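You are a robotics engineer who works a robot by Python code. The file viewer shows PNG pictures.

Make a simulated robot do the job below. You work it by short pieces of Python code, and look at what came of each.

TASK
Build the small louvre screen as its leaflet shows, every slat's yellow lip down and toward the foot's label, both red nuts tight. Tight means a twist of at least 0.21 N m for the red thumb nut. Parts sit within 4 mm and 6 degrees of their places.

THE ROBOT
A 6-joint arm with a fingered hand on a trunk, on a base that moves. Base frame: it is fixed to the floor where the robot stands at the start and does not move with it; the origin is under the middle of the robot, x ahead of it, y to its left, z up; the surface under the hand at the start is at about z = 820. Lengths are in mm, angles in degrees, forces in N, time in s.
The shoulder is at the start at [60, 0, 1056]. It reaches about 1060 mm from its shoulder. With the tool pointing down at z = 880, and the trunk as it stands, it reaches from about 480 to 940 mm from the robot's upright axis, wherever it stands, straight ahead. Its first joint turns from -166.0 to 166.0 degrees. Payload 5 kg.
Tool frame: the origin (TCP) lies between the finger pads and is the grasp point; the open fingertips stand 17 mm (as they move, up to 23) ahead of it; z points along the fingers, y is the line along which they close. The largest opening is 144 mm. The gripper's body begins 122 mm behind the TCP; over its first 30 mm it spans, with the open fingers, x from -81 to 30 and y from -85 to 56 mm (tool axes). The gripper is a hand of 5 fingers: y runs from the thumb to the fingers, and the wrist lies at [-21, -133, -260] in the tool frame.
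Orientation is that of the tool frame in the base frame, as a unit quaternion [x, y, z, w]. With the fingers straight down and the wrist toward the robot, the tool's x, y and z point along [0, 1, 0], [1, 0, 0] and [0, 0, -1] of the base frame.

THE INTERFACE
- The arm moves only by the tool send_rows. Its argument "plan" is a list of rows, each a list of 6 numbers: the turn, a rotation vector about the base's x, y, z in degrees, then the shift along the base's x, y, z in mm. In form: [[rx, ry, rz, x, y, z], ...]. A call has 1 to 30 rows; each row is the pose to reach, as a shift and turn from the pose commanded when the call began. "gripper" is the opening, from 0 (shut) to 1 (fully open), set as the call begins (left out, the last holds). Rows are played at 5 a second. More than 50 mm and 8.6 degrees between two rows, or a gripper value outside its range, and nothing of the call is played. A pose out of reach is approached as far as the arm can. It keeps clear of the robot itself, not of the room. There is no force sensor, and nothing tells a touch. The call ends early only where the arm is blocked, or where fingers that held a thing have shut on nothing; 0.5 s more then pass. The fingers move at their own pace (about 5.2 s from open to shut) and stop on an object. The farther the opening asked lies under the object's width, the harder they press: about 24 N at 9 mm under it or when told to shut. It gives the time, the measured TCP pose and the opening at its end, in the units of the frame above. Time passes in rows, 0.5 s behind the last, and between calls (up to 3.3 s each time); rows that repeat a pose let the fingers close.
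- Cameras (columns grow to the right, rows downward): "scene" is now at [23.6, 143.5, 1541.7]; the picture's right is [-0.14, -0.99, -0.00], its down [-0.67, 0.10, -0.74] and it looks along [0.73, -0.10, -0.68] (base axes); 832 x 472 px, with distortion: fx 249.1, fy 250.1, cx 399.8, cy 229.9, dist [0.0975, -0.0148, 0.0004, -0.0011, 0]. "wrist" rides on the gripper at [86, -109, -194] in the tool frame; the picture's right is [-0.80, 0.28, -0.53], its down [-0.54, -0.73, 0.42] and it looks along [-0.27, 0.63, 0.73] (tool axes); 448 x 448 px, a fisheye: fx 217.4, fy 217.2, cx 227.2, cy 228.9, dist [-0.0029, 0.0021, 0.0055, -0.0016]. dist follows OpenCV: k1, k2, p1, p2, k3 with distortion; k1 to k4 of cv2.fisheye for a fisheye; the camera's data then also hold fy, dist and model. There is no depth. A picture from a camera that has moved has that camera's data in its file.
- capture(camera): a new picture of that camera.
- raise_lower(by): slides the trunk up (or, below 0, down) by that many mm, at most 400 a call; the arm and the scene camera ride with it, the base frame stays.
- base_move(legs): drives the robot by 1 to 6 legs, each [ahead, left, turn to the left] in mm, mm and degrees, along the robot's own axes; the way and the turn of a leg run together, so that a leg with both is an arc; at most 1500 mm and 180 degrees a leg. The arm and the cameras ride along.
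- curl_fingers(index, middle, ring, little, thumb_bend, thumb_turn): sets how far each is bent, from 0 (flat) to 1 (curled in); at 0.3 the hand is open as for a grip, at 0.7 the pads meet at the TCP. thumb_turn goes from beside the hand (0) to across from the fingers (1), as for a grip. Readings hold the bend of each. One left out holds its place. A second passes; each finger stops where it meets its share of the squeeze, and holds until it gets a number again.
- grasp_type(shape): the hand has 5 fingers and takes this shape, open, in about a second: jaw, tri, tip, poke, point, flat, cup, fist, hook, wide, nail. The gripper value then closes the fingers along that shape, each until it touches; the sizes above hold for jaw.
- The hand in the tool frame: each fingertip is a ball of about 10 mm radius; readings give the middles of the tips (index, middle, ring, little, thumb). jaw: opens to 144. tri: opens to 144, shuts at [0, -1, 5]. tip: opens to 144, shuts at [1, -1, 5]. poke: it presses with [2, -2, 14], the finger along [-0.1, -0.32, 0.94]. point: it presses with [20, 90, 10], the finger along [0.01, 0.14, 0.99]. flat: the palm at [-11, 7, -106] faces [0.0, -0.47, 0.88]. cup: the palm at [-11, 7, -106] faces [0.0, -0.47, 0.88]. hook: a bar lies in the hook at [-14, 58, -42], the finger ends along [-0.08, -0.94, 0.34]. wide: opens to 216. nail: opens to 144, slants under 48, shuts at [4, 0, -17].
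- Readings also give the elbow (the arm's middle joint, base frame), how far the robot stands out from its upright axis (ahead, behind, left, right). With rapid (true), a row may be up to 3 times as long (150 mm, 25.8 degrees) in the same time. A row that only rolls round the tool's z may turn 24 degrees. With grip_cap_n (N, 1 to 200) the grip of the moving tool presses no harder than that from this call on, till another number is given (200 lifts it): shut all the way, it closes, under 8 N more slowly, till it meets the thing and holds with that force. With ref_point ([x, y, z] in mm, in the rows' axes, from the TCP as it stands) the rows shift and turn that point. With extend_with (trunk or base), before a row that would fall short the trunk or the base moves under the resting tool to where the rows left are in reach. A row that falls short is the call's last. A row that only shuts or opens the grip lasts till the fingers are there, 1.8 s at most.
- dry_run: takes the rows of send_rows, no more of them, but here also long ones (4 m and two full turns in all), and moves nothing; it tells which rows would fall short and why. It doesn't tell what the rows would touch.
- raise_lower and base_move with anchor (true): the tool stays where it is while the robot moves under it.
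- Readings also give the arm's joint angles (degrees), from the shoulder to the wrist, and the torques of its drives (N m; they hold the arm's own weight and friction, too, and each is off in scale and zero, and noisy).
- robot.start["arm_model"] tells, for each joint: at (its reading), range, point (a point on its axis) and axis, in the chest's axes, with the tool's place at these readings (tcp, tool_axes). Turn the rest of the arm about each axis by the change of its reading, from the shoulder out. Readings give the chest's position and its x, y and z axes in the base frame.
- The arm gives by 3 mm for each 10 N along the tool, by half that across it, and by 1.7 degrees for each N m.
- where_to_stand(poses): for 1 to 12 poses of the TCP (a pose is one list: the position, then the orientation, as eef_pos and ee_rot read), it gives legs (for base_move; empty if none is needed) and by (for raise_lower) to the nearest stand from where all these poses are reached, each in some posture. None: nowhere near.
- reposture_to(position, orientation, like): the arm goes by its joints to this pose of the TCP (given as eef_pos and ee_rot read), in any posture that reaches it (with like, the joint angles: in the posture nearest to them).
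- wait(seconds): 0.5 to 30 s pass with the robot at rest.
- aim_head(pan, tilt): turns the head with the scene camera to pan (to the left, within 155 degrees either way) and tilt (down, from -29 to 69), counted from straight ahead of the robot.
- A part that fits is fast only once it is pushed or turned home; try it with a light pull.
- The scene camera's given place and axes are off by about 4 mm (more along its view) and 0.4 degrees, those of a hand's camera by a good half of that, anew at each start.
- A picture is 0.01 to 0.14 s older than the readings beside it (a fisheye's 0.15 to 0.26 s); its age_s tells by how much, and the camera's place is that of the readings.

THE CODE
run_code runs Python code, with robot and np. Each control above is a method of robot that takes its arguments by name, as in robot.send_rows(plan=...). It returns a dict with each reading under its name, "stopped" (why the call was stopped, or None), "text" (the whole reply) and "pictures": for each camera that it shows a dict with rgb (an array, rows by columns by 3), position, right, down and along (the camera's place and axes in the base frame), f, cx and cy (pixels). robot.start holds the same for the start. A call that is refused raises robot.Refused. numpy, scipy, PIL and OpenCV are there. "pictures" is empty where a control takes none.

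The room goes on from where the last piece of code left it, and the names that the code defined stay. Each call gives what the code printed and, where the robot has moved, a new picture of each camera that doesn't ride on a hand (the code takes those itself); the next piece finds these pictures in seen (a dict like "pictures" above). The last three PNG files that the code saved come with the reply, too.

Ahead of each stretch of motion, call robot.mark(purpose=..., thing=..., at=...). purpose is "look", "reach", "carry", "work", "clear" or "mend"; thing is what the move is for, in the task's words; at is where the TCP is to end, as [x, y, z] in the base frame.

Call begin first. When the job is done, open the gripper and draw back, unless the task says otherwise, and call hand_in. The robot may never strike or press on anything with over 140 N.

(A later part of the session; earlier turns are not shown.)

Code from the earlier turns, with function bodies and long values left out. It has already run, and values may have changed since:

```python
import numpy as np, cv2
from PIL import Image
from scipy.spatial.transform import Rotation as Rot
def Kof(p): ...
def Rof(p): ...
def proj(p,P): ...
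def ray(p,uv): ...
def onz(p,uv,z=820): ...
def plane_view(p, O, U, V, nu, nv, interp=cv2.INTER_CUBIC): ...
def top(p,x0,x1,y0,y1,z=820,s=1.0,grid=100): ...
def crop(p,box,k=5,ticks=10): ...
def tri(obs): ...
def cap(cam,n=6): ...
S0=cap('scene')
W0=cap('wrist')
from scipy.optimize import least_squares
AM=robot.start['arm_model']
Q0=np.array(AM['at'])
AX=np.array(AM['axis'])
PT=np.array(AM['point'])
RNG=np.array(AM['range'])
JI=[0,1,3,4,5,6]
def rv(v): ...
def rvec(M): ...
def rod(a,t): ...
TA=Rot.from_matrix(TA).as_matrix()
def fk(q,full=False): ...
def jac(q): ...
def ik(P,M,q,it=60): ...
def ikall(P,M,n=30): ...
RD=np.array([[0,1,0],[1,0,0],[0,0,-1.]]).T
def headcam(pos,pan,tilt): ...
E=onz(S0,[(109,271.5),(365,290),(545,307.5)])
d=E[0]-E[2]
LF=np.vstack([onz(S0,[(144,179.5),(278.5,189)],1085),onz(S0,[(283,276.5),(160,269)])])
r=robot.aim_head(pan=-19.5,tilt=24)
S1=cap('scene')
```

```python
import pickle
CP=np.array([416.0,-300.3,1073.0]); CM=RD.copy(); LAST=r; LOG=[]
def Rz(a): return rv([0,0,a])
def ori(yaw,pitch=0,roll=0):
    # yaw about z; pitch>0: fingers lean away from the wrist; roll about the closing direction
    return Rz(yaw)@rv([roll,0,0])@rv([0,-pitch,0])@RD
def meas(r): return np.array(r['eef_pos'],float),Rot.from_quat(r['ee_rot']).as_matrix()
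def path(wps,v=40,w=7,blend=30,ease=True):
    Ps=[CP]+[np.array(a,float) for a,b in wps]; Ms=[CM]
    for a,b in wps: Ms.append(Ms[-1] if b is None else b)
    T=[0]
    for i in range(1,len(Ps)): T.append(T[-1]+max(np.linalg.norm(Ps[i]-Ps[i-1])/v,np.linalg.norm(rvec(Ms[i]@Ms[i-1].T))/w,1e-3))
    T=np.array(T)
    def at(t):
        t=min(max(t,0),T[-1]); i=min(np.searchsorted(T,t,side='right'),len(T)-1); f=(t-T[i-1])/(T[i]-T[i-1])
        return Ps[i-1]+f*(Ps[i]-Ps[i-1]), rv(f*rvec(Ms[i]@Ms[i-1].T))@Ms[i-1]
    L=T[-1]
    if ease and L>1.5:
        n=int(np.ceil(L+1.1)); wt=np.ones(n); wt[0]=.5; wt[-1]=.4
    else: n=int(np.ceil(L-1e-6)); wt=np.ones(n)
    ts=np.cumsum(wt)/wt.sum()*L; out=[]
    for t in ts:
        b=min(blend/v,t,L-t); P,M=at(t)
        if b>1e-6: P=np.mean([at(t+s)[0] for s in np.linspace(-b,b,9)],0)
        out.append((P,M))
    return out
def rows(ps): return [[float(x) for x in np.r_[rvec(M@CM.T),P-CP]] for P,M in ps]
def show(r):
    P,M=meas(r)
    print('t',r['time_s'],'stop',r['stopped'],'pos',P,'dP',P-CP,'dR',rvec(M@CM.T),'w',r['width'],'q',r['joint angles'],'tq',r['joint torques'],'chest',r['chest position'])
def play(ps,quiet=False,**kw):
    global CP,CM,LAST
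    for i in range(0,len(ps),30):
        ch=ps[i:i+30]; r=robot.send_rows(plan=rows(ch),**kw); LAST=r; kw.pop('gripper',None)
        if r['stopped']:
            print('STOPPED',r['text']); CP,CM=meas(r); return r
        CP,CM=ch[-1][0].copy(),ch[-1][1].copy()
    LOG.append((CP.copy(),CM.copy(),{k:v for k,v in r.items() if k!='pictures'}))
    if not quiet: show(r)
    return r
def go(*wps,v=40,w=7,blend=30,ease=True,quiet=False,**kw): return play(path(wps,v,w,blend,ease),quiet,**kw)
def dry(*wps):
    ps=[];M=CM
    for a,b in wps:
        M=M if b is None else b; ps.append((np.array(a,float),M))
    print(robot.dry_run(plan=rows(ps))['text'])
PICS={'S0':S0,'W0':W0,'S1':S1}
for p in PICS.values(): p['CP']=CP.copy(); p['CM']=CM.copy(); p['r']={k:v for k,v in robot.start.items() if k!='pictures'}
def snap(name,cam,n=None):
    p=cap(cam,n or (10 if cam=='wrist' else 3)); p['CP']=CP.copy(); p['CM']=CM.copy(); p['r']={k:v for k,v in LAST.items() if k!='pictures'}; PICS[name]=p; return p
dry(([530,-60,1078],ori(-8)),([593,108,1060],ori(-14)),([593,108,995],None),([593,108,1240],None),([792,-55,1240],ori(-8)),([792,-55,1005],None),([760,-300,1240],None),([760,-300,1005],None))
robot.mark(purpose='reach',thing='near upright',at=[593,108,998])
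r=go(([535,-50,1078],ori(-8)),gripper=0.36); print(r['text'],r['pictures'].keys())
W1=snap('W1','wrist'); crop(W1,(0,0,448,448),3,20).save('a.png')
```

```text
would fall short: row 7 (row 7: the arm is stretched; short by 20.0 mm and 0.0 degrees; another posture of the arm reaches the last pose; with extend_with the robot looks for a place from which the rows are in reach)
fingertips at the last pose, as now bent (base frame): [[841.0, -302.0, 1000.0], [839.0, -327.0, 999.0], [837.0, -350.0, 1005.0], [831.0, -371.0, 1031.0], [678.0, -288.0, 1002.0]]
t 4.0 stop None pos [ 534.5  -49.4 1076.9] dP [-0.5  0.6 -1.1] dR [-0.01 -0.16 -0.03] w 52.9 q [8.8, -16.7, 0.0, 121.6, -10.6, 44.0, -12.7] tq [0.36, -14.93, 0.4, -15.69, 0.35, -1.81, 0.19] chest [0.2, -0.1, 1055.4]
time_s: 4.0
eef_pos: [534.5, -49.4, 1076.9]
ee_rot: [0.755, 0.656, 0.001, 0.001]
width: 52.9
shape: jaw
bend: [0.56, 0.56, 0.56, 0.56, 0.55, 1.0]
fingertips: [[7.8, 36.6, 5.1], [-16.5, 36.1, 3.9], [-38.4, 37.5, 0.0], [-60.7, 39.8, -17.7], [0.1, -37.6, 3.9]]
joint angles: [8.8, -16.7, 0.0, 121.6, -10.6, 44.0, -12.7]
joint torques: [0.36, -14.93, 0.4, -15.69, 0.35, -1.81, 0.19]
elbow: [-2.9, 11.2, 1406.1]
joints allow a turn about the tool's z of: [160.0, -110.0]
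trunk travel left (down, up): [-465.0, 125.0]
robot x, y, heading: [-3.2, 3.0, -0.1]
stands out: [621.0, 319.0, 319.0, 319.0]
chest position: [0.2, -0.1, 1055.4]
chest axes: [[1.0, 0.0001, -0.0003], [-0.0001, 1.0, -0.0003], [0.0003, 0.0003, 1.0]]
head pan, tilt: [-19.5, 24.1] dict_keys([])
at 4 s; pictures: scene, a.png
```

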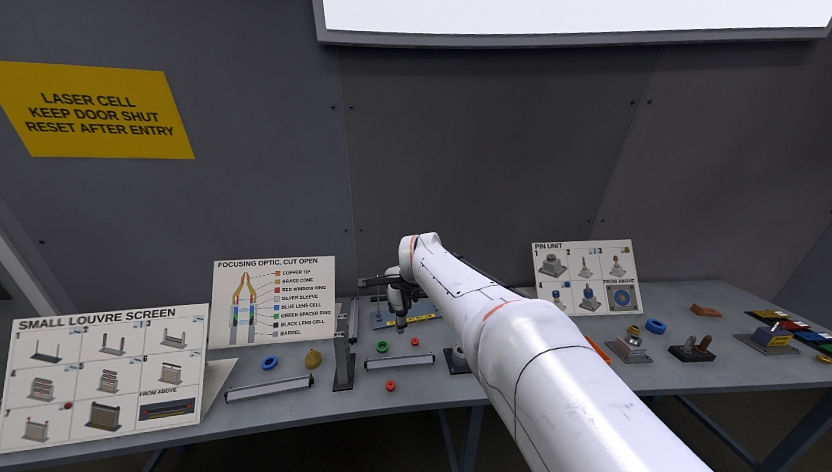

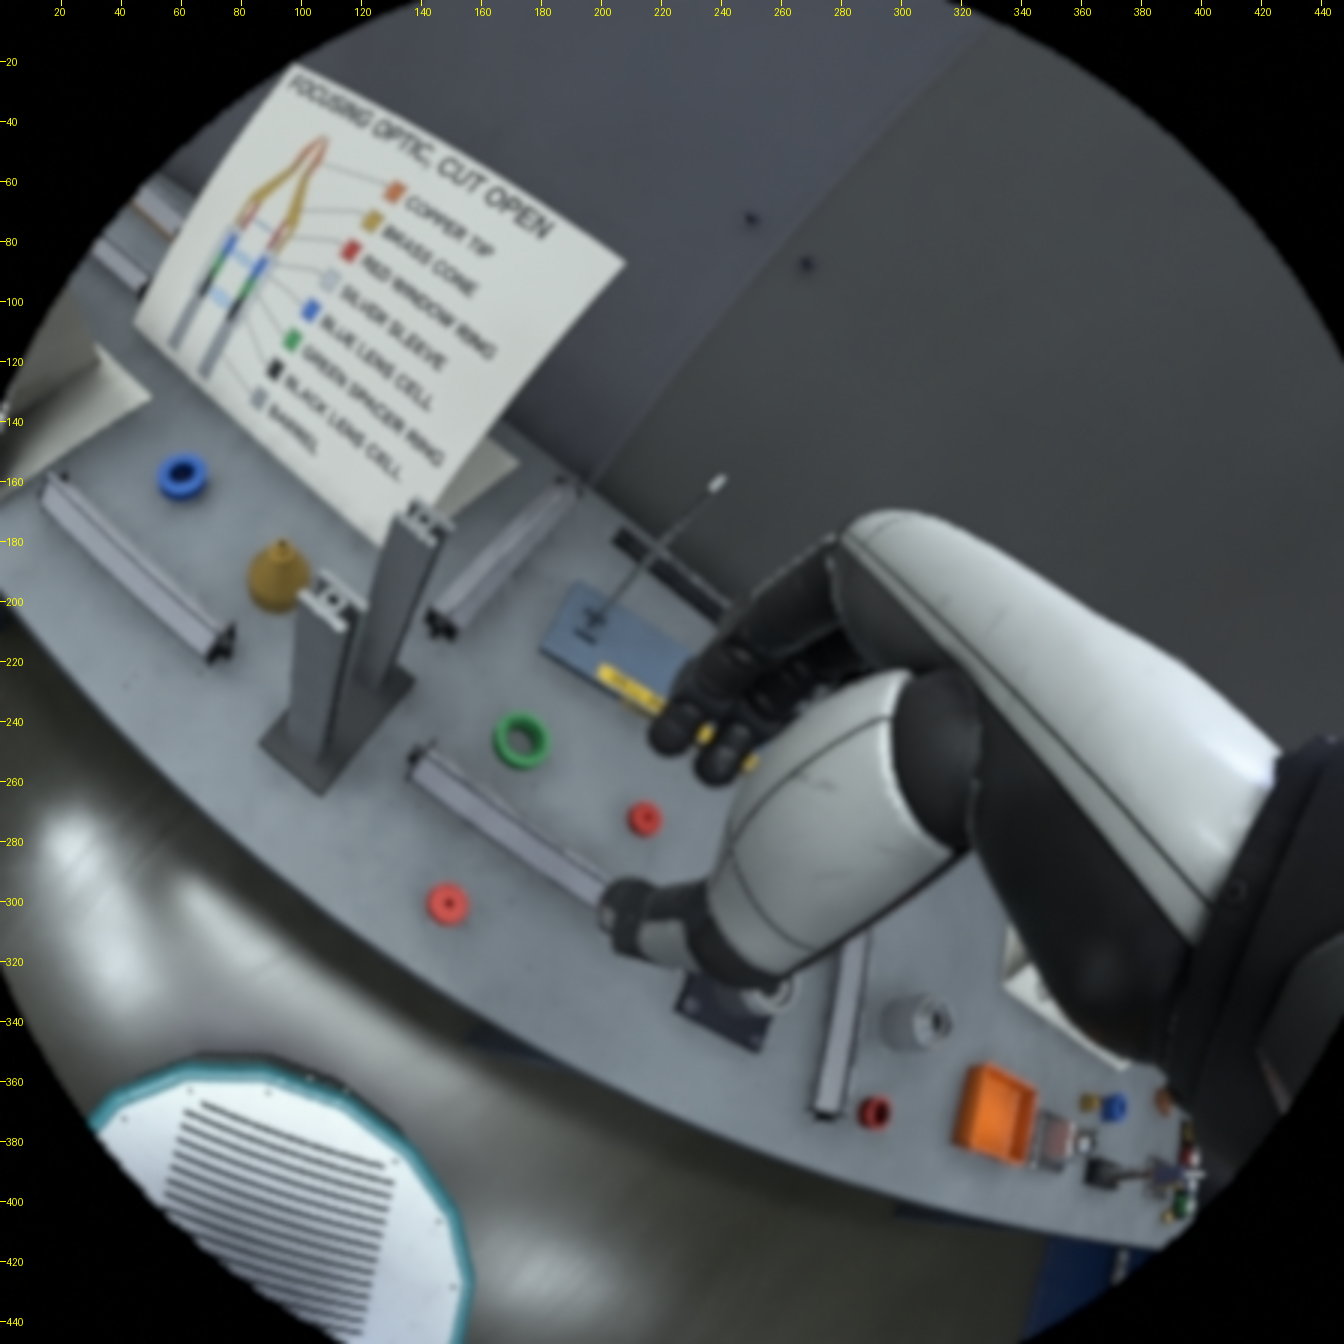

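```python
S2=snap('S2','scene')
r=go(([591,108,1042],ori(-14)))
W2=snap('W2','wrist'); S3=snap('S3','scene'); crop(W2,(0,0,448,448),3,20).save('a.png'); crop(W2,(150,210,290,350),9,10).save('b.png'); crop(W1,(60,150,200,290),9,10).save('c.png')
```

```text
t 5.8 stop None pos [ 591.5  108.3 1040.9] dP [ 0.5  0.3 -1.1] dR [0.02 0.16 0.19] w 52.9 q [-16.7, -3.6, 0.0, 114.3, -40.4, 46.6, 35.4] tq [0.31, -20.01, -0.05, -14.97, -0.76, -1.54, 0.16] chest [0.6, 0.3, 1055.4]
at 6 s; pictures: scene, a.png, b.png, c.png
```

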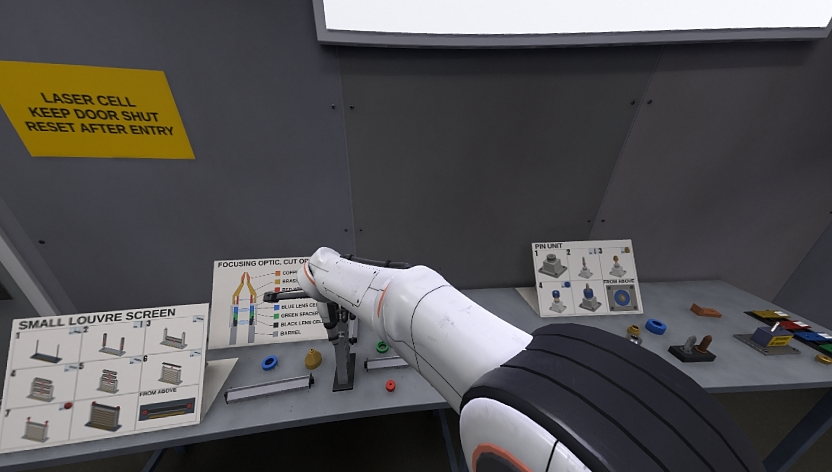

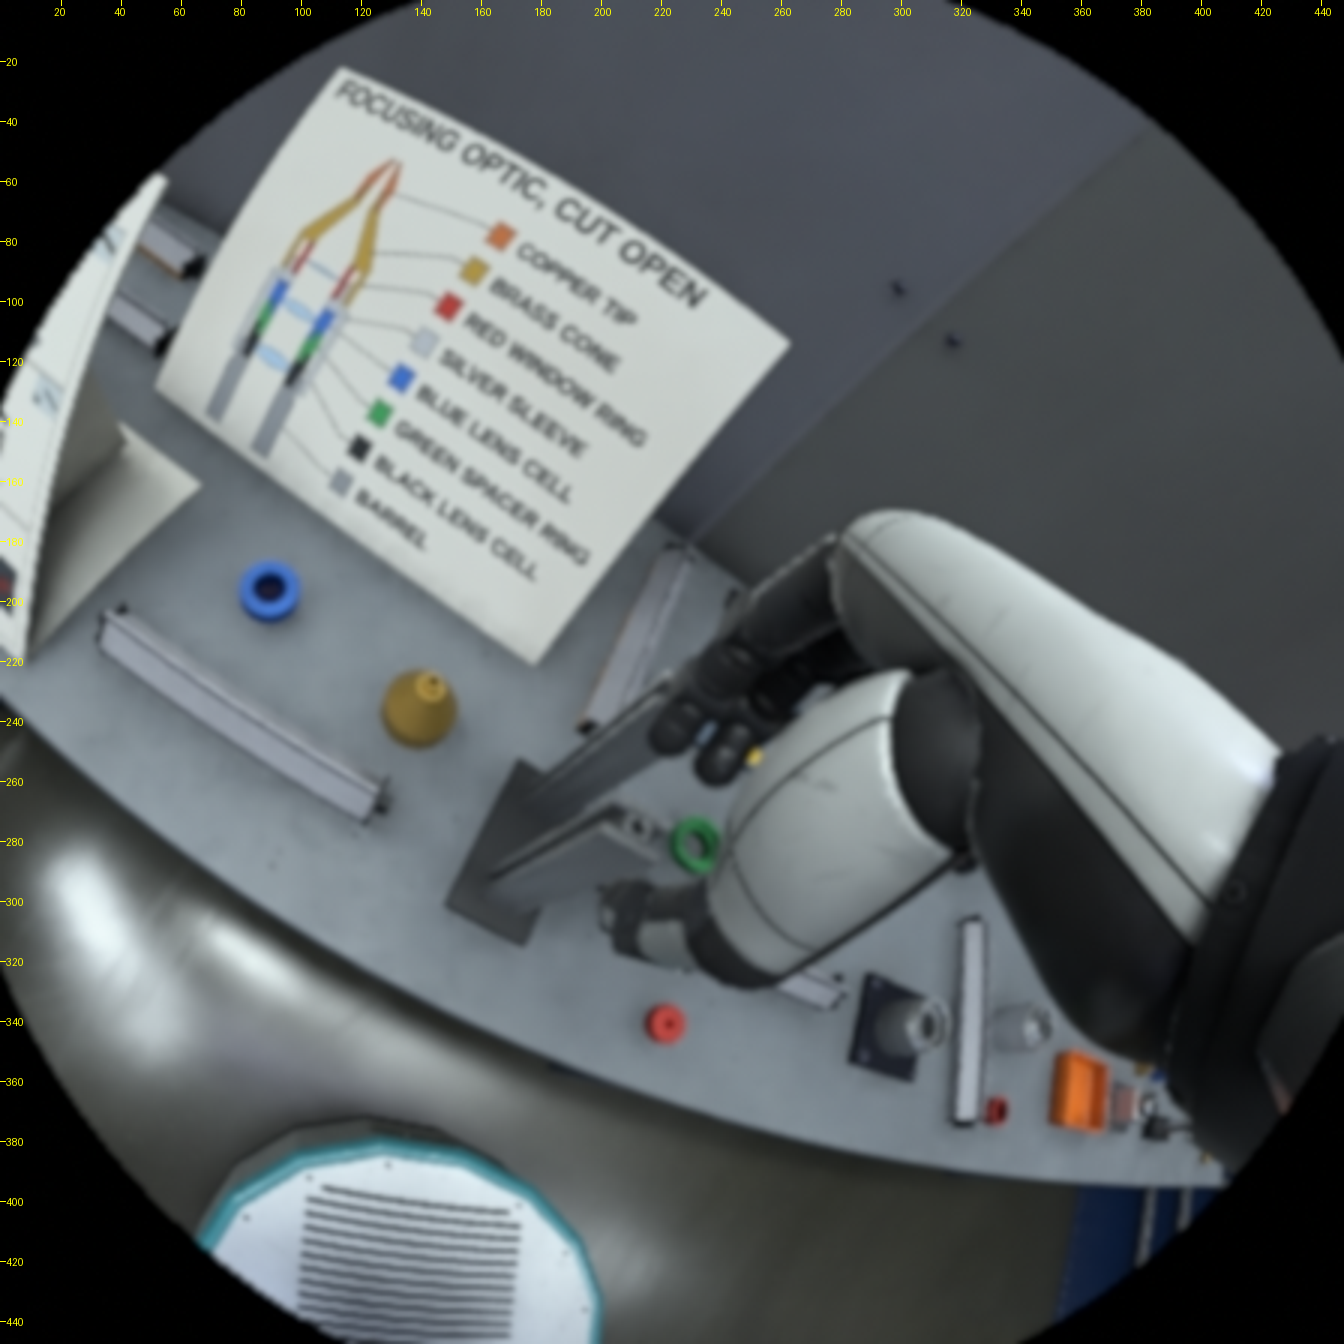

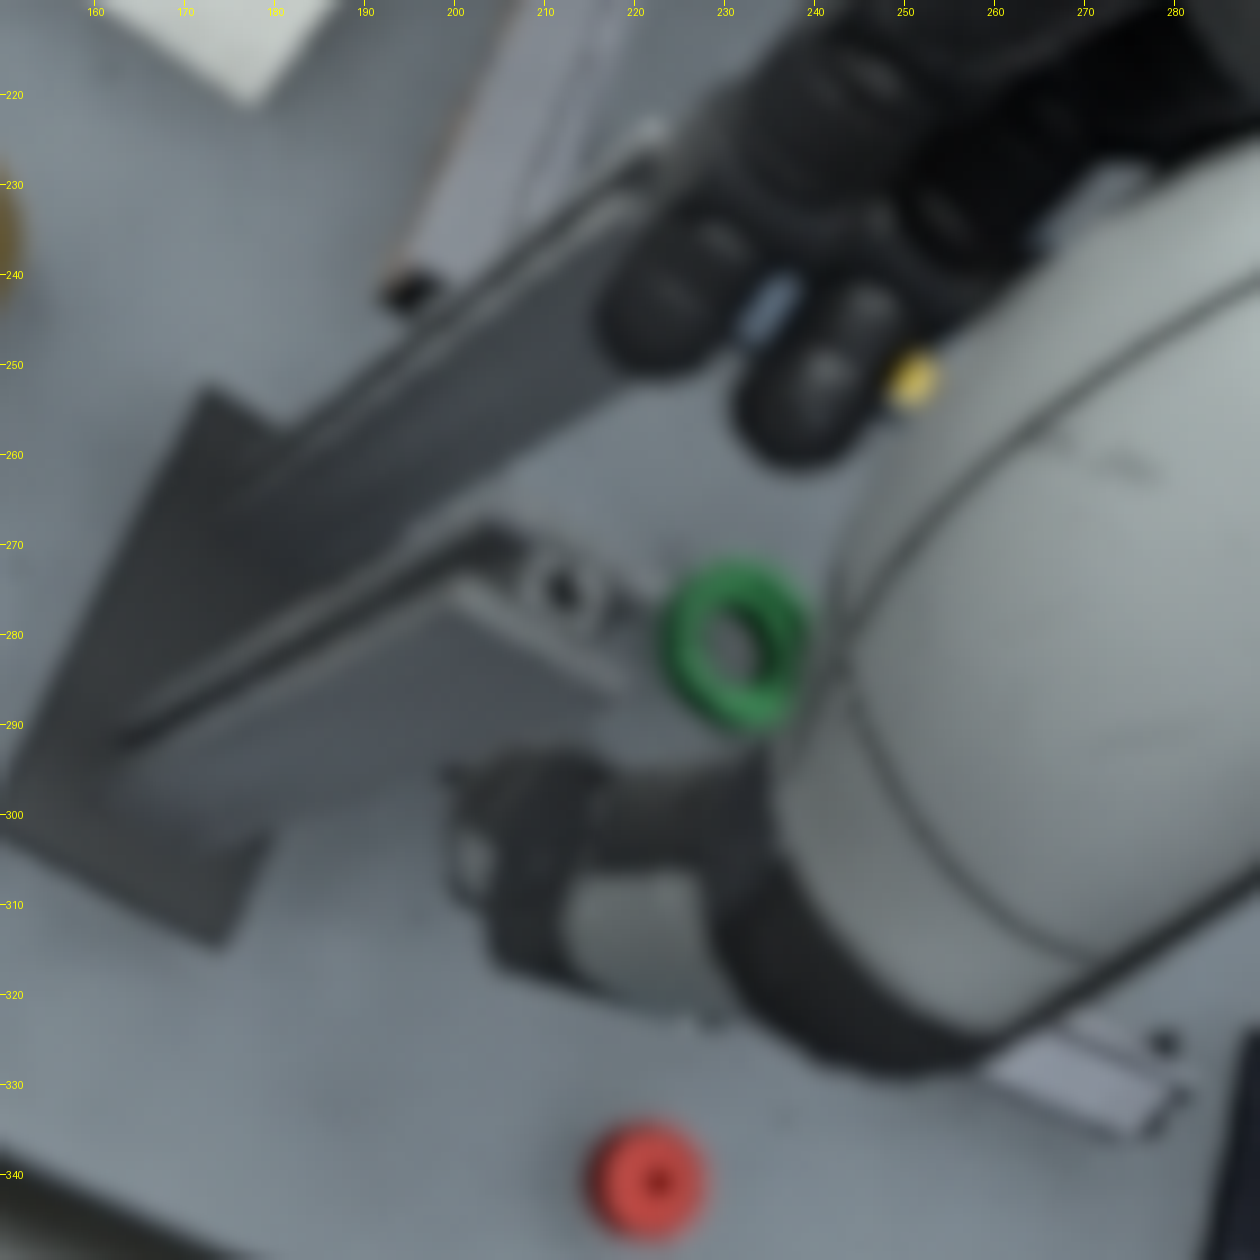

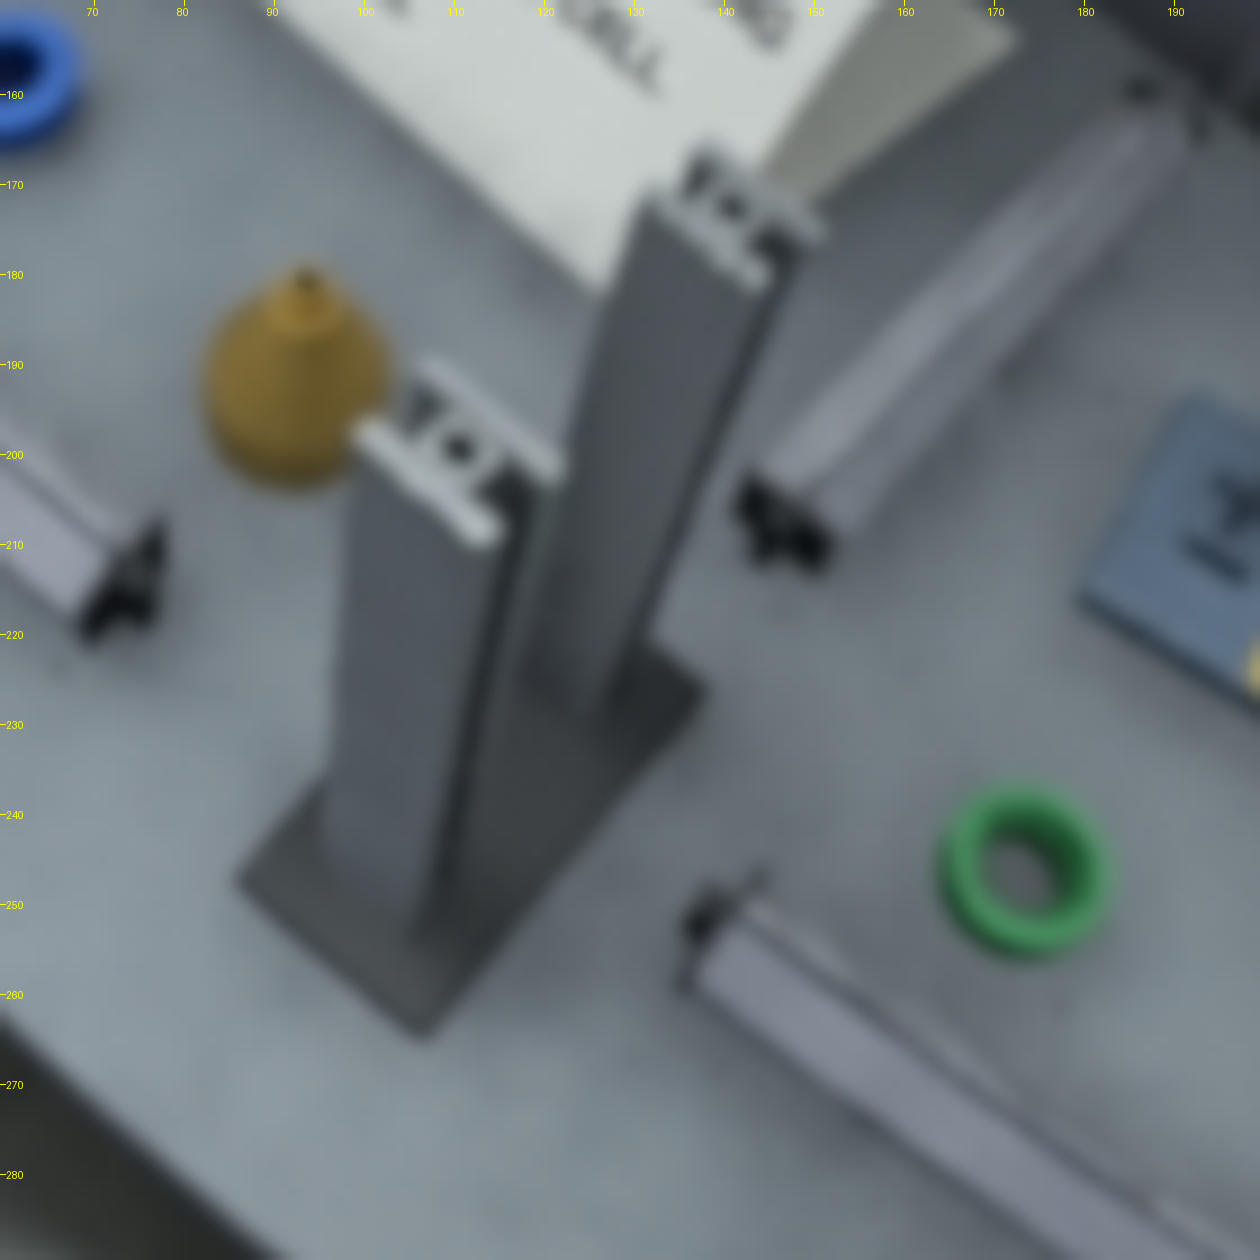

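```python
import time
from scipy import ndimage as ndi
t=time.time(); W2=snap('W2','wrist',40); print(time.time()-t)
def sharp(p,sig=1.15,it=25):
    a=p['rgb'].astype(np.float32)+8; u=a.copy()
    g=lambda x: cv2.GaussianBlur(x,(0,0),sig)
    for _ in range(it): u*=g(a/g(u))
    q=dict(p); q['rgb']=np.clip(u-8,0,255).astype(np.uint8); return q
print(tri([(W1,(110.5,199.3)),(W2,(212,275))]), tri([(W1,(110.5,199.3)),(W2,(212,275)),(S0,(385.6,232.5))]))
print(tri([(W1,(140.8,172.5)),(S0,(388.5,218.3))]))
def hcat(ims):
    W=sum(i.width for i in ims); H=max(i.height for i in ims); o=Image.new('RGB',(W,H)); x=0
    for i in ims: o.paste(i,(x,0)); x+=i.width
    return o
def vcat(ims):
    W=max(i.width for i in ims); H=sum(i.height for i in ims); o=Image.new('RGB',(W,H)); y=0
    for i in ims: o.paste(i,(0,y)); y+=i.height
    return o
hcat([top(q,565,690,65,135,z=1008,s=8,grid=10) for q in (sharp(W1),sharp(W2),S0)]).save('a.png')
crop(sharp(W2),(20,180,150,290),10).save('b.png');crop(sharp(W1),(50,140,260,290),7).save('c.png')
```

```text
14.959691524505615
(array([ 599.05,  107.44, 1010.49]), [array([ 0.72, -0.85]), array([-0.67,  1.05])]) (array([ 600.11,  106.99, 1005.3 ]), [array([0.94, 0.75]), array([-2.25,  1.37]), array([ 0.  , -0.97])])
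(array([674.04,  91.54, 998.33]), [array([0.27, 1.26]), array([-0.45, -0.43])])
at 6 s; pictures: a.png, b.png, c.png
```

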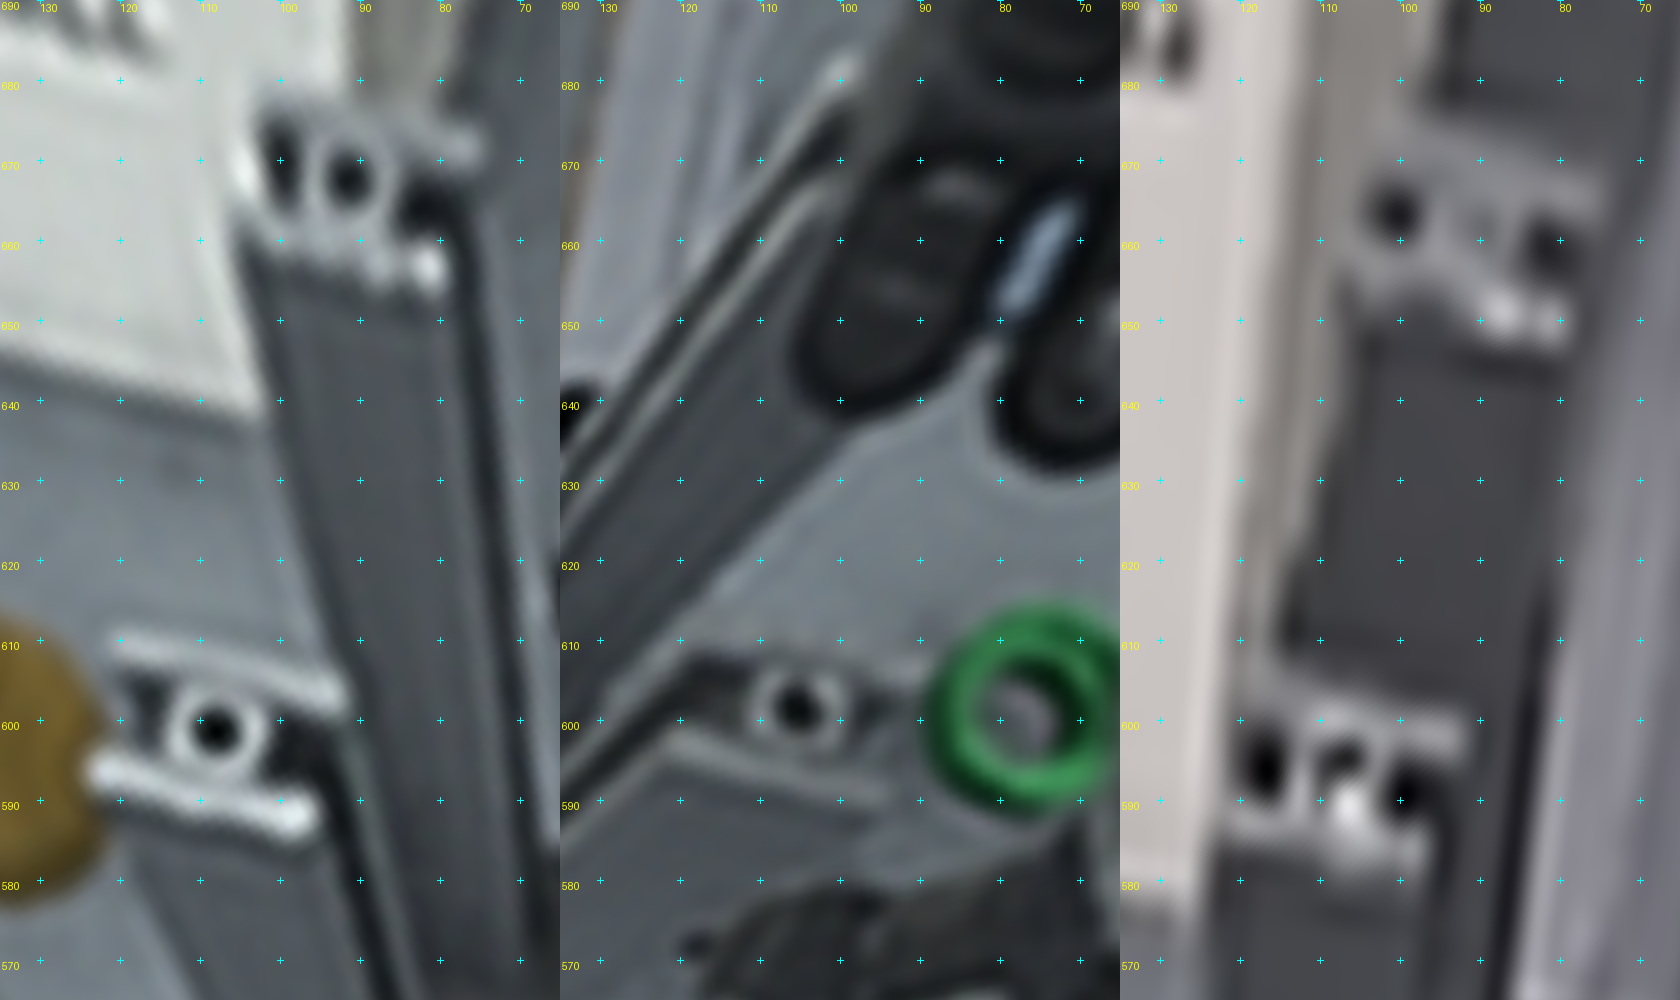

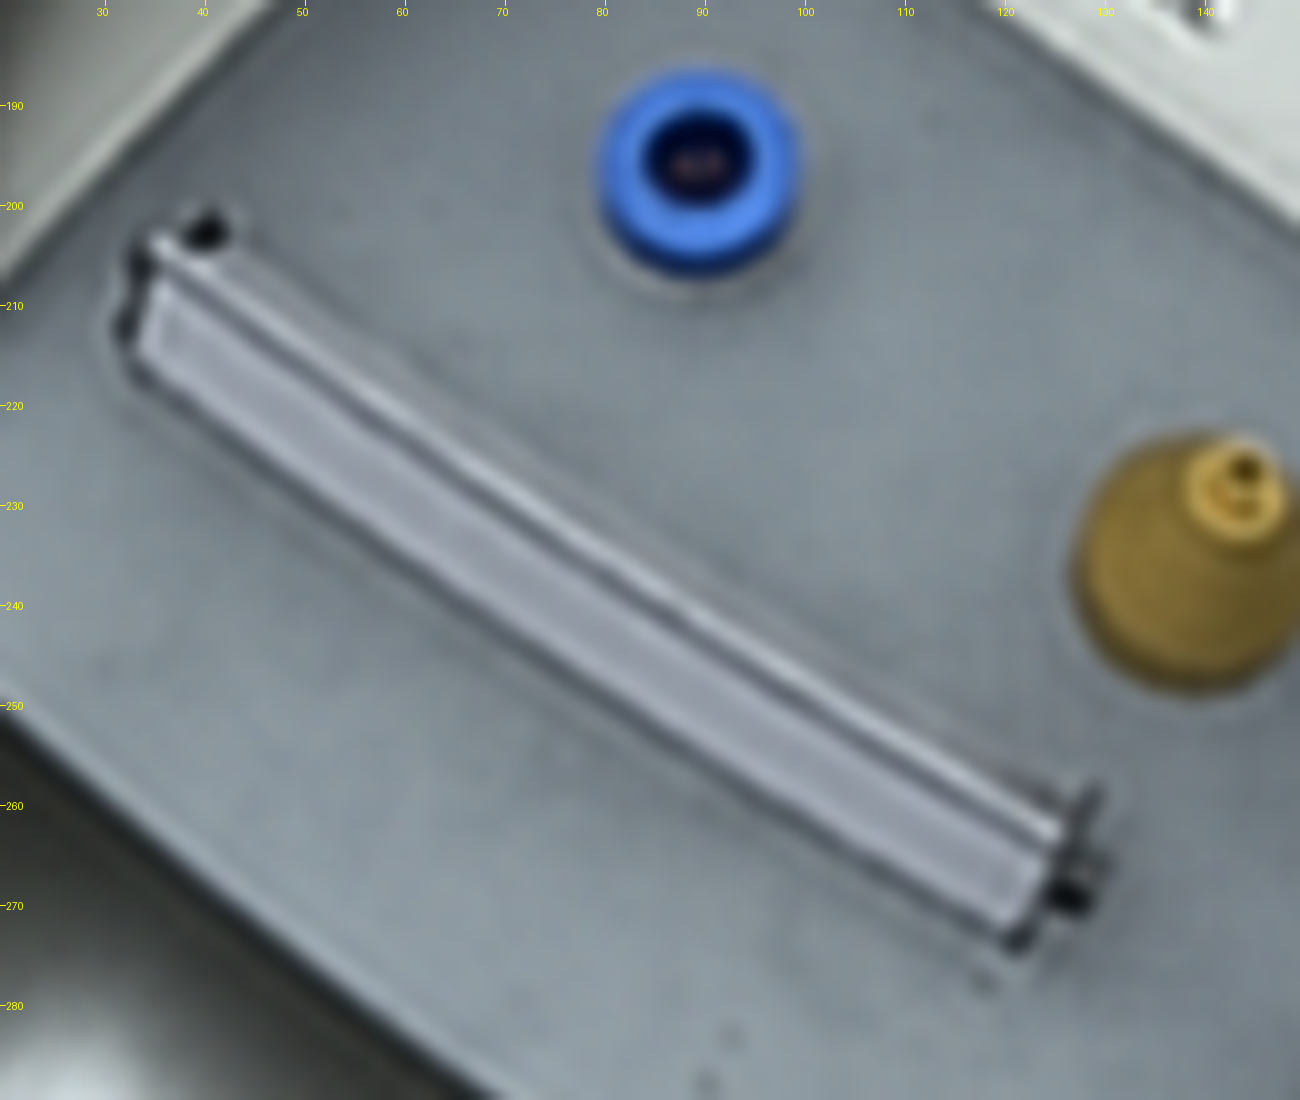

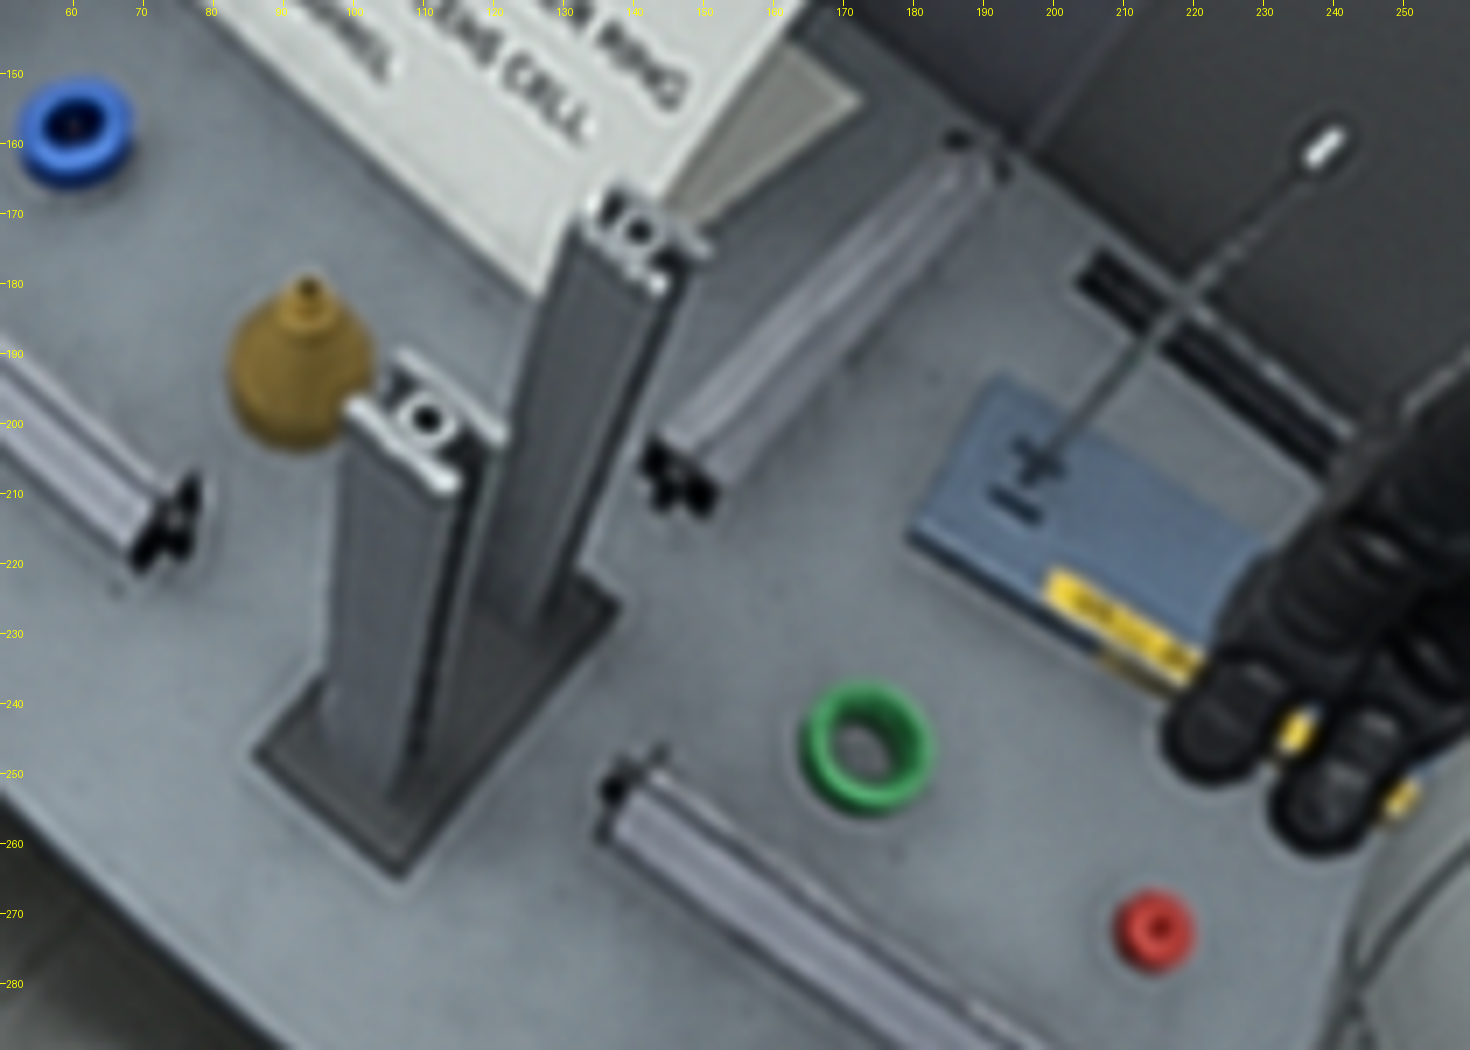

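```python
for n in ('W0','W1','W2'):
    p=PICS[n]; P,M=meas(p['r']); print(n,M.T@(p['position']-P),np.round((Rof(p)@M).ravel(),4).tolist())
LM={}
def addlm(name,obs,kind,rad):
    P,e=tri([(PICS[k],uv) for k,uv in obs]); LM[name]=dict(P=P,kind=kind,rad=rad); print(name,P,e)
addlm('scr1',[('W0',(208.7,33.3)),('W1',(249.5,72.5)),('W2',(298.5,96))],'dark',11)
addlm('scr2',[('W0',(222.7,42.5)),('W1',(268,87.5)),('W2',(317,113.5))],'dark',11)
addlm('sqO',[('W0',(121.3,31)),('W1',(131,63.3)),('W2',(166,78.3))],'sq',15)
addlm('sqY',[('W0',(115,38)),('W1',(123.5,73)),('W2',(157.3,89.8))],'sq',15)
addlm('sqR',[('W0',(109,45)),('W1',(116.3,82.7)),('W2',(149,101.7))],'sq',15)
addlm('sqB',[('W0',(97.5,59.5)),('W1',(103,102.7)),('W2',(133.3,125.5))],'sq',15)
addlm('sqG',[('W0',(92,66.5)),('W1',(97,112.7)),('W2',(126,137.3))],'sq',15)
addlm('sqK',[('W0',(86.7,74)),('W1',(91.3,122.7)),('W2',(119.3,148.5))],'sq',15)
addlm('nut1',[('W0',(83.4,191.6)),('W1',(148.8,301)),('W2',(221.3,340.7))],'red',22)
addlm('nut2',[('W0',(153.7,189)),('W1',(214.3,272.7))],'red',22)
addlm('green',[('W0',(122.3,160.7)),('W1',(173,246)),('W2',(231,281))],'green',32)
addlm('blue',[('W1',(60.3,158.3)),('W2',(89.3,196.7))],'blue',32)
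addlm('tipL',[('W0',(181.3,86)),('W1',(238.7,160.5))],'bright',11)
addlm('tipR',[('W0',(261,148.3)),('S0',(491.5,184.7))],'bright',11)
addlm('rring',[('W1',(291,370.5)),('S0',(561.5,288.7))],'red',32)
```

```text
W0 [  87.6 -109.9 -193.9] [-0.796, 0.2844, -0.5344, -0.5431, -0.7252, 0.4231, -0.2672, 0.627, 0.7317]
W1 [  86.69 -109.73 -194.59] [-0.7966, 0.2842, -0.5336, -0.5424, -0.7257, 0.4233, -0.2669, 0.6266, 0.7322]
W2 [  87.73 -108.42 -195.63] [-0.7946, 0.2839, -0.5367, -0.5435, -0.7267, 0.4202, -0.2708, 0.6255, 0.7317]
scr1 [ 995.67   21.29 1147.75] [array([ 0.16, -0.17]), array([-0.08,  0.  ]), array([-0.14,  0.2 ])]
scr2 [ 980.5   -36.08 1147.56] [array([ 0.05, -0.13]), array([ 0.18, -0.05]), array([-0.26,  0.19])]
sqO [ 941.19  285.06 1037.75] [array([ 0.18, -0.2 ]), array([ 0.06, -0.12]), array([-0.34,  0.48])]
sqY [ 926.97  289.24 1011.31] [array([ 0.28, -0.31]), array([ 0.09, -0.11]), array([-0.5 ,  0.66])]
sqR [912.38 293.09 985.23] [array([ 0.27, -0.35]), array([ 0.19, -0.01]), array([-0.59,  0.62])]
sqB [884.83 301.66 931.33] [array([ 0.34, -0.39]), array([ 0.25, -0.07]), array([-0.73,  0.77])]
sqG [869.77 305.52 905.56] [array([ 0.34, -0.26]), array([ 0.11, -0.25]), array([-0.56,  0.78])]
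sqK [856.99 310.53 877.51] [array([ 0.49, -0.31]), array([ 0.11, -0.42]), array([-0.72,  1.11])]
nut1 [532.05 -21.74 831.46] [array([ 0.48, -0.1 ]), array([-0.02, -0.68]), array([-0.29,  0.98])]
nut2 [ 650.91 -150.61  831.63] [array([-0.01,  0.01]), array([ 0.01, -0.01])]
green [672.96 -34.   828.68] [array([ 0.35, -0.13]), array([-0.08, -0.34]), array([-0.21,  0.58])]
blue [743.51 323.98 831.78] [array([ 0.4 , -0.44]), array([-0.42,  0.58])]
tipL [ 796.98  -55.72 1033.99] [array([ 0.04, -0.03]), array([-0.04,  0.04])]
tipR [ 761.06 -300.58 1038.32] [array([-0.49,  0.24]), array([ 0.16, -0.34])]
rring [ 445.83 -461.36  815.94] [array([-0.47,  0.13]), array([ 0.3 , -0.33])]
at 6 s; pictures: none, as the robot has not moved
```

```python
for n in ('W0','W1','W2'):
    p=PICS[n]; P,M=p['CP'],p['CM']; print(n,M.T@(p['position']-P),np.round((Rof(p)@M).ravel(),4).tolist())
for n in ('S1','S2','S3'): print(n,PICS[n]['position'],PICS[n]['along'].tolist(),PICS[n]['right'].tolist())
def detect(p,L,dbg=False):
    P=L['P'].copy()
    for it in range(3):
        d=P-p['position']; d/=np.linalg.norm(d)
        if L['kind']=='sq': U=np.array([-.25,-.968,0]); V=np.array([-.46,.135,-.877])
        else:
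            U=np.cross(d,[0,0,1.]); U/=np.linalg.norm(U); V=np.cross(d,U)
        n=41; s=L['rad']/20; im=plane_view(p,P-20*s*(U+V),U*s,V*s,n,n,cv2.INTER_LINEAR).astype(float)
        jj,ii=np.mgrid[-20:21,-20:21]; rr=np.hypot(ii,jj) if L['kind']!='sq' else np.maximum(abs(ii),abs(jj))
        R_,G_,B_=im[...,0],im[...,1],im[...,2]; Y=im@[.3,.59,.11]
        f={'dark':-Y,'sq':-Y,'bright':Y,'red':(R_-G_)/(R_+G_+20)*200,'green':(G_-R_)/(R_+G_+20)*200,'blue':(B_-R_)/(R_+B_+20)*200}[L['kind']]
        ring=f[(rr>17.5)&(rr<=20)]; bg=np.median(ring); f=f-bg; pk=np.percentile(f[rr<15],97)
        if pk<12: return None
        if L['kind'] in('red','green','blue'): wgt=np.clip((f/pk-.25)/.3,0,1)
        else: wgt=np.clip(f/pk-.35,0,.5)
        wgt=wgt*(rr<=20)
        P=P+s*((wgt*ii).sum()*U+(wgt*jj).sum()*V)/wgt.sum()
    if ring.std()>0.2*pk or np.linalg.norm(P-L['P'])>9 or np.std(Y[(rr>17.5)&(rr<=20)])>22: return None
    uv=proj(p,P)[0]
    if not(4<uv[0]<p['rgb'].shape[1]-4 and 4<uv[1]<p['rgb'].shape[0]-4): return None
    return uv
OBS={}
def findall(k,p=None):
    p=p or PICS[k]; OBS.setdefault(k,{})
    for n,L in LM.items():
        if L['kind'] is None or L.get('gone'): continue
        uv=detect(p,L)
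        if uv is not None: OBS[k][n]=uv
    print(k,{n:np.round(uv-proj(p,LM[n]['P'])[0],1).tolist() for n,uv in OBS[k].items()})
for k in ('W0','W1','W2','S0','S1'): findall(k)
```

```text
W0 [  87.  -109.6 -193.2] [-0.796, 0.2844, -0.5344, -0.5431, -0.7252, 0.4231, -0.2672, 0.627, 0.7317]
W1 [  87.23 -110.82 -193.2 ] [-0.7968, 0.2823, -0.5342, -0.542, -0.7248, 0.4254, -0.2671, 0.6285, 0.7305]
W2 [  87.84 -107.75 -194.8 ] [-0.7934, 0.288, -0.5362, -0.546, -0.7261, 0.4179, -0.2689, 0.6244, 0.7334]
S1 [  28.5  124.1 1570.5] [0.8602, -0.3048, -0.4088] [-0.3341, -0.9426, -0.0002]
S2 [  28.6  125.  1570.5] [0.8602, -0.3051, -0.4086] [-0.3341, -0.9425, 0.0004]
S3 [  29.1  125.6 1570.4] [0.8601, -0.3052, -0.4088] [-0.3341, -0.9425, 0.0008]
W0 {'scr1': [-0.0, 0.3], 'scr2': [0.1, 0.1], 'sqO': [-0.1, 0.5], 'sqR': [-0.2, 0.6], 'sqB': [-0.3, 0.5], 'sqG': [-0.4, 0.6], 'sqK': [-0.5, 0.3], 'nut1': [-0.6, 0.4], 'nut2': [-0.0, -0.0], 'green': [-0.4, 0.3], 'blue': [-1.4, 0.8], 'tipL': [0.2, 0.2], 'tipR': [0.6, -0.2]}
W1 {'scr1': [0.6, 0.3], 'scr2': [0.2, 0.2], 'sqO': [0.0, 0.3], 'sqY': [0.1, 0.3], 'sqR': [-0.0, 0.4], 'sqB': [-0.1, 0.3], 'sqG': [-0.1, 0.4], 'sqK': [-0.1, 0.4], 'nut1': [0.0, 0.6], 'nut2': [0.2, -0.1], 'green': [0.5, 0.7], 'blue': [-0.4, 0.8], 'tipL': [-0.0, 0.0], 'rring': [0.5, -0.1]}
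W2 {'scr1': [0.5, -0.1], 'scr2': [0.1, -0.0], 'sqO': [0.7, -0.5], 'sqY': [0.7, -0.6], 'sqR': [0.7, -0.6], 'sqB': [0.7, -0.7], 'sqG': [0.7, -0.7], 'sqK': [0.8, -0.6], 'nut1': [0.4, -0.8], 'green': [0.5, -0.5], 'blue': [0.6, -0.5], 'rring': [1.4, -0.7]}
S0 {'scr1': [0.7, 0.7], 'scr2': [0.7, 0.6], 'sqO': [-0.1, 0.8], 'sqY': [-0.0, 0.7], 'sqR': [-0.1, 1.0], 'sqB': [-0.1, 1.1], 'sqG': [-0.1, 1.4], 'sqK': [-0.0, 1.2], 'nut1': [0.4, 2.2], 'nut2': [0.6, 1.6], 'green': [0.8, 1.5], 'blue': [-0.0, 1.9], 'tipL': [0.4, 0.1], 'tipR': [-0.1, 0.5], 'rring': [-1.1, 0.2]}
S1 {'scr1': [0.4, 0.4], 'scr2': [0.4, 0.6], 'sqO': [-0.7, 0.9], 'sqY': [-0.4, 1.1], 'sqR': [-0.4, 1.2], 'sqB': [-0.5, 1.3], 'sqG': [-0.6, 1.5], 'sqK': [-0.5, 1.5], 'nut1': [0.3, 2.7], 'nut2': [0.4, 1.6], 'green': [0.6, 1.6], 'blue': [-0.6, 2.5], 'tipL': [0.5, 0.8], 'tipR': [-0.5, -0.1]}
at 6 s; pictures: none, as the robot has not moved
```

```python
HE_P=np.array([86.5,-109.5,-194.0]); HE_R=Rot.from_matrix(np.array([-0.796, 0.2844, -0.5344, -0.5431, -0.7252, 0.4231, -0.2672, 0.627, 0.7317]).reshape(3,3)).as_matrix()
def setpose(p,pos,R):
    q=dict(p); q.update(position=pos,right=R[0],down=R[1],along=R[2]); return q
def campose(p,he,hs,dv,mode='cmd'):
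    if p['model']=='fisheye':
        if mode=='cmd': P,M=p['CP'],p['CM']
        elif mode=='meas': P,M=meas(p['r'])
        else: M=Rof(p).T@HE_R; P=p['position']-M@HE_P
        P=P+dv[:3]; M=rv(dv[3:])@M
        q=setpose(p,P+M@(HE_P+he[:3]),HE_R@rv(he[3:]).T@M.T); q['TP']=P; q['TM']=M; return q
    R=Rof(p); return setpose(p,p['position']+R.T@hs[:3]+dv[:3],rv(hs[3:]).T@R@rv(dv[3:]).T)
def BA(keys,mode='cmd',sp=.5,sr=.1,verb=True):
    names=[n for n in LM if sum(n in OBS[k] for k in keys)>=2]; nk=len(keys)
    def un(x): return x[:6],x[6:12],x[12:12+6*nk].reshape(nk,6),x[12+6*nk:].reshape(-1,3)
    def f(x):
        he,hs,dv,X=un(x); res=[he/[2,2,2,.25,.25,.25],hs/[3,3,6,.4,.4,.4],(dv/[sp,sp,sp,sr,sr,sr]).ravel()]
        for i,k in enumerate(keys):
            ns=[n for n in OBS[k] if n in names]
            if ns: res.append(((proj(campose(PICS[k],he,hs,dv[i],mode),X[[names.index(n) for n in ns]])-[OBS[k][n] for n in ns])/.15).ravel())
        return np.concatenate(res)
    x0=np.r_[np.zeros(12+6*nk),np.ravel([LM[n]['P'] for n in names])]
    s=least_squares(f,x0,loss='soft_l1',f_scale=2); he,hs,dv,X=un(s.x); sd=np.sqrt(np.diag(np.linalg.inv(s.jac.T@s.jac)))
    print(mode,'cost',round(s.cost,1),'n',len(s.fun)-len(x0),'he',he,'+-',sd[:6],'hs',hs,'+-',sd[6:12])
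    if verb:
        for i,k in enumerate(keys): print(' ',k,dv[i])
    return he,hs,dict(zip(keys,dv)),dict(zip(names,X))
for m in ('cmd','meas','cam'): out=BA(['W0','W1','W2','S0','S1'],m)
```

```text
cmd cost 39.7 n 91 he [-0.15 -1.87  0.23 -0.17 -0.26  0.22] +- [1.66 1.91 1.82 0.2  0.15 0.12] hs [-0.06 -1.69  5.35  0.21  0.13 -0.13] +- [2.09 1.92 2.49 0.19 0.13 0.14]
  W0 [-0.17 -0.17 -0.13  0.04 -0.06 -0.08]
  W1 [ 0.46  0.22  0.11  0.1  -0.11 -0.07]
  W2 [-0.36 -0.03  0.01 -0.22  0.19  0.14]
  S0 [ 0.05 -0.08  0.08 -0.05 -0.04  0.  ]
  S1 [ 0.04  0.06 -0.07  0.04  0.02  0.01]
meas cost 37.7 n 91 he [-0.11 -1.59  0.18 -0.15 -0.3   0.21] +- [1.66 1.86 1.82 0.2  0.15 0.12] hs [ 0.1  -1.47  5.07  0.18  0.1  -0.2 ] +- [2.08 1.91 2.44 0.18 0.13 0.14]
  W0 [-0.28 -0.07 -0.14  0.05 -0.05 -0.03]
  W1 [ 0.9  -0.01  0.    0.07 -0.02 -0.01]
  W2 [-0.54  0.1   0.13 -0.21  0.06  0.02]
  S0 [ 0.05 -0.08  0.05 -0.05 -0.03 -0.  ]
  S1 [ 0.03  0.06 -0.05  0.04  0.01  0.01]
cam cost 37.2 n 91 he [-0.44 -1.76  0.11 -0.17 -0.16  0.32] +- [1.67 1.89 1.82 0.19 0.14 0.12] hs [ 0.11 -1.6   5.55  0.2   0.12 -0.02] +- [2.09 1.91 2.47 0.18 0.14 0.14]
  W0 [-0.24 -0.08 -0.09  0.05 -0.05 -0.06]
  W1 [ 1.15 -0.04  0.23  0.01 -0.02 -0.02]
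  W2 [-0.76  0.13 -0.13 -0.07  0.05  0.04]
  S0 [ 0.07 -0.07  0.07 -0.03 -0.05  0.02]
  S1 [ 0.01  0.05 -0.07  0.04  0.03 -0.01]
at 6 s; pictures: none, as the robot has not moved
```

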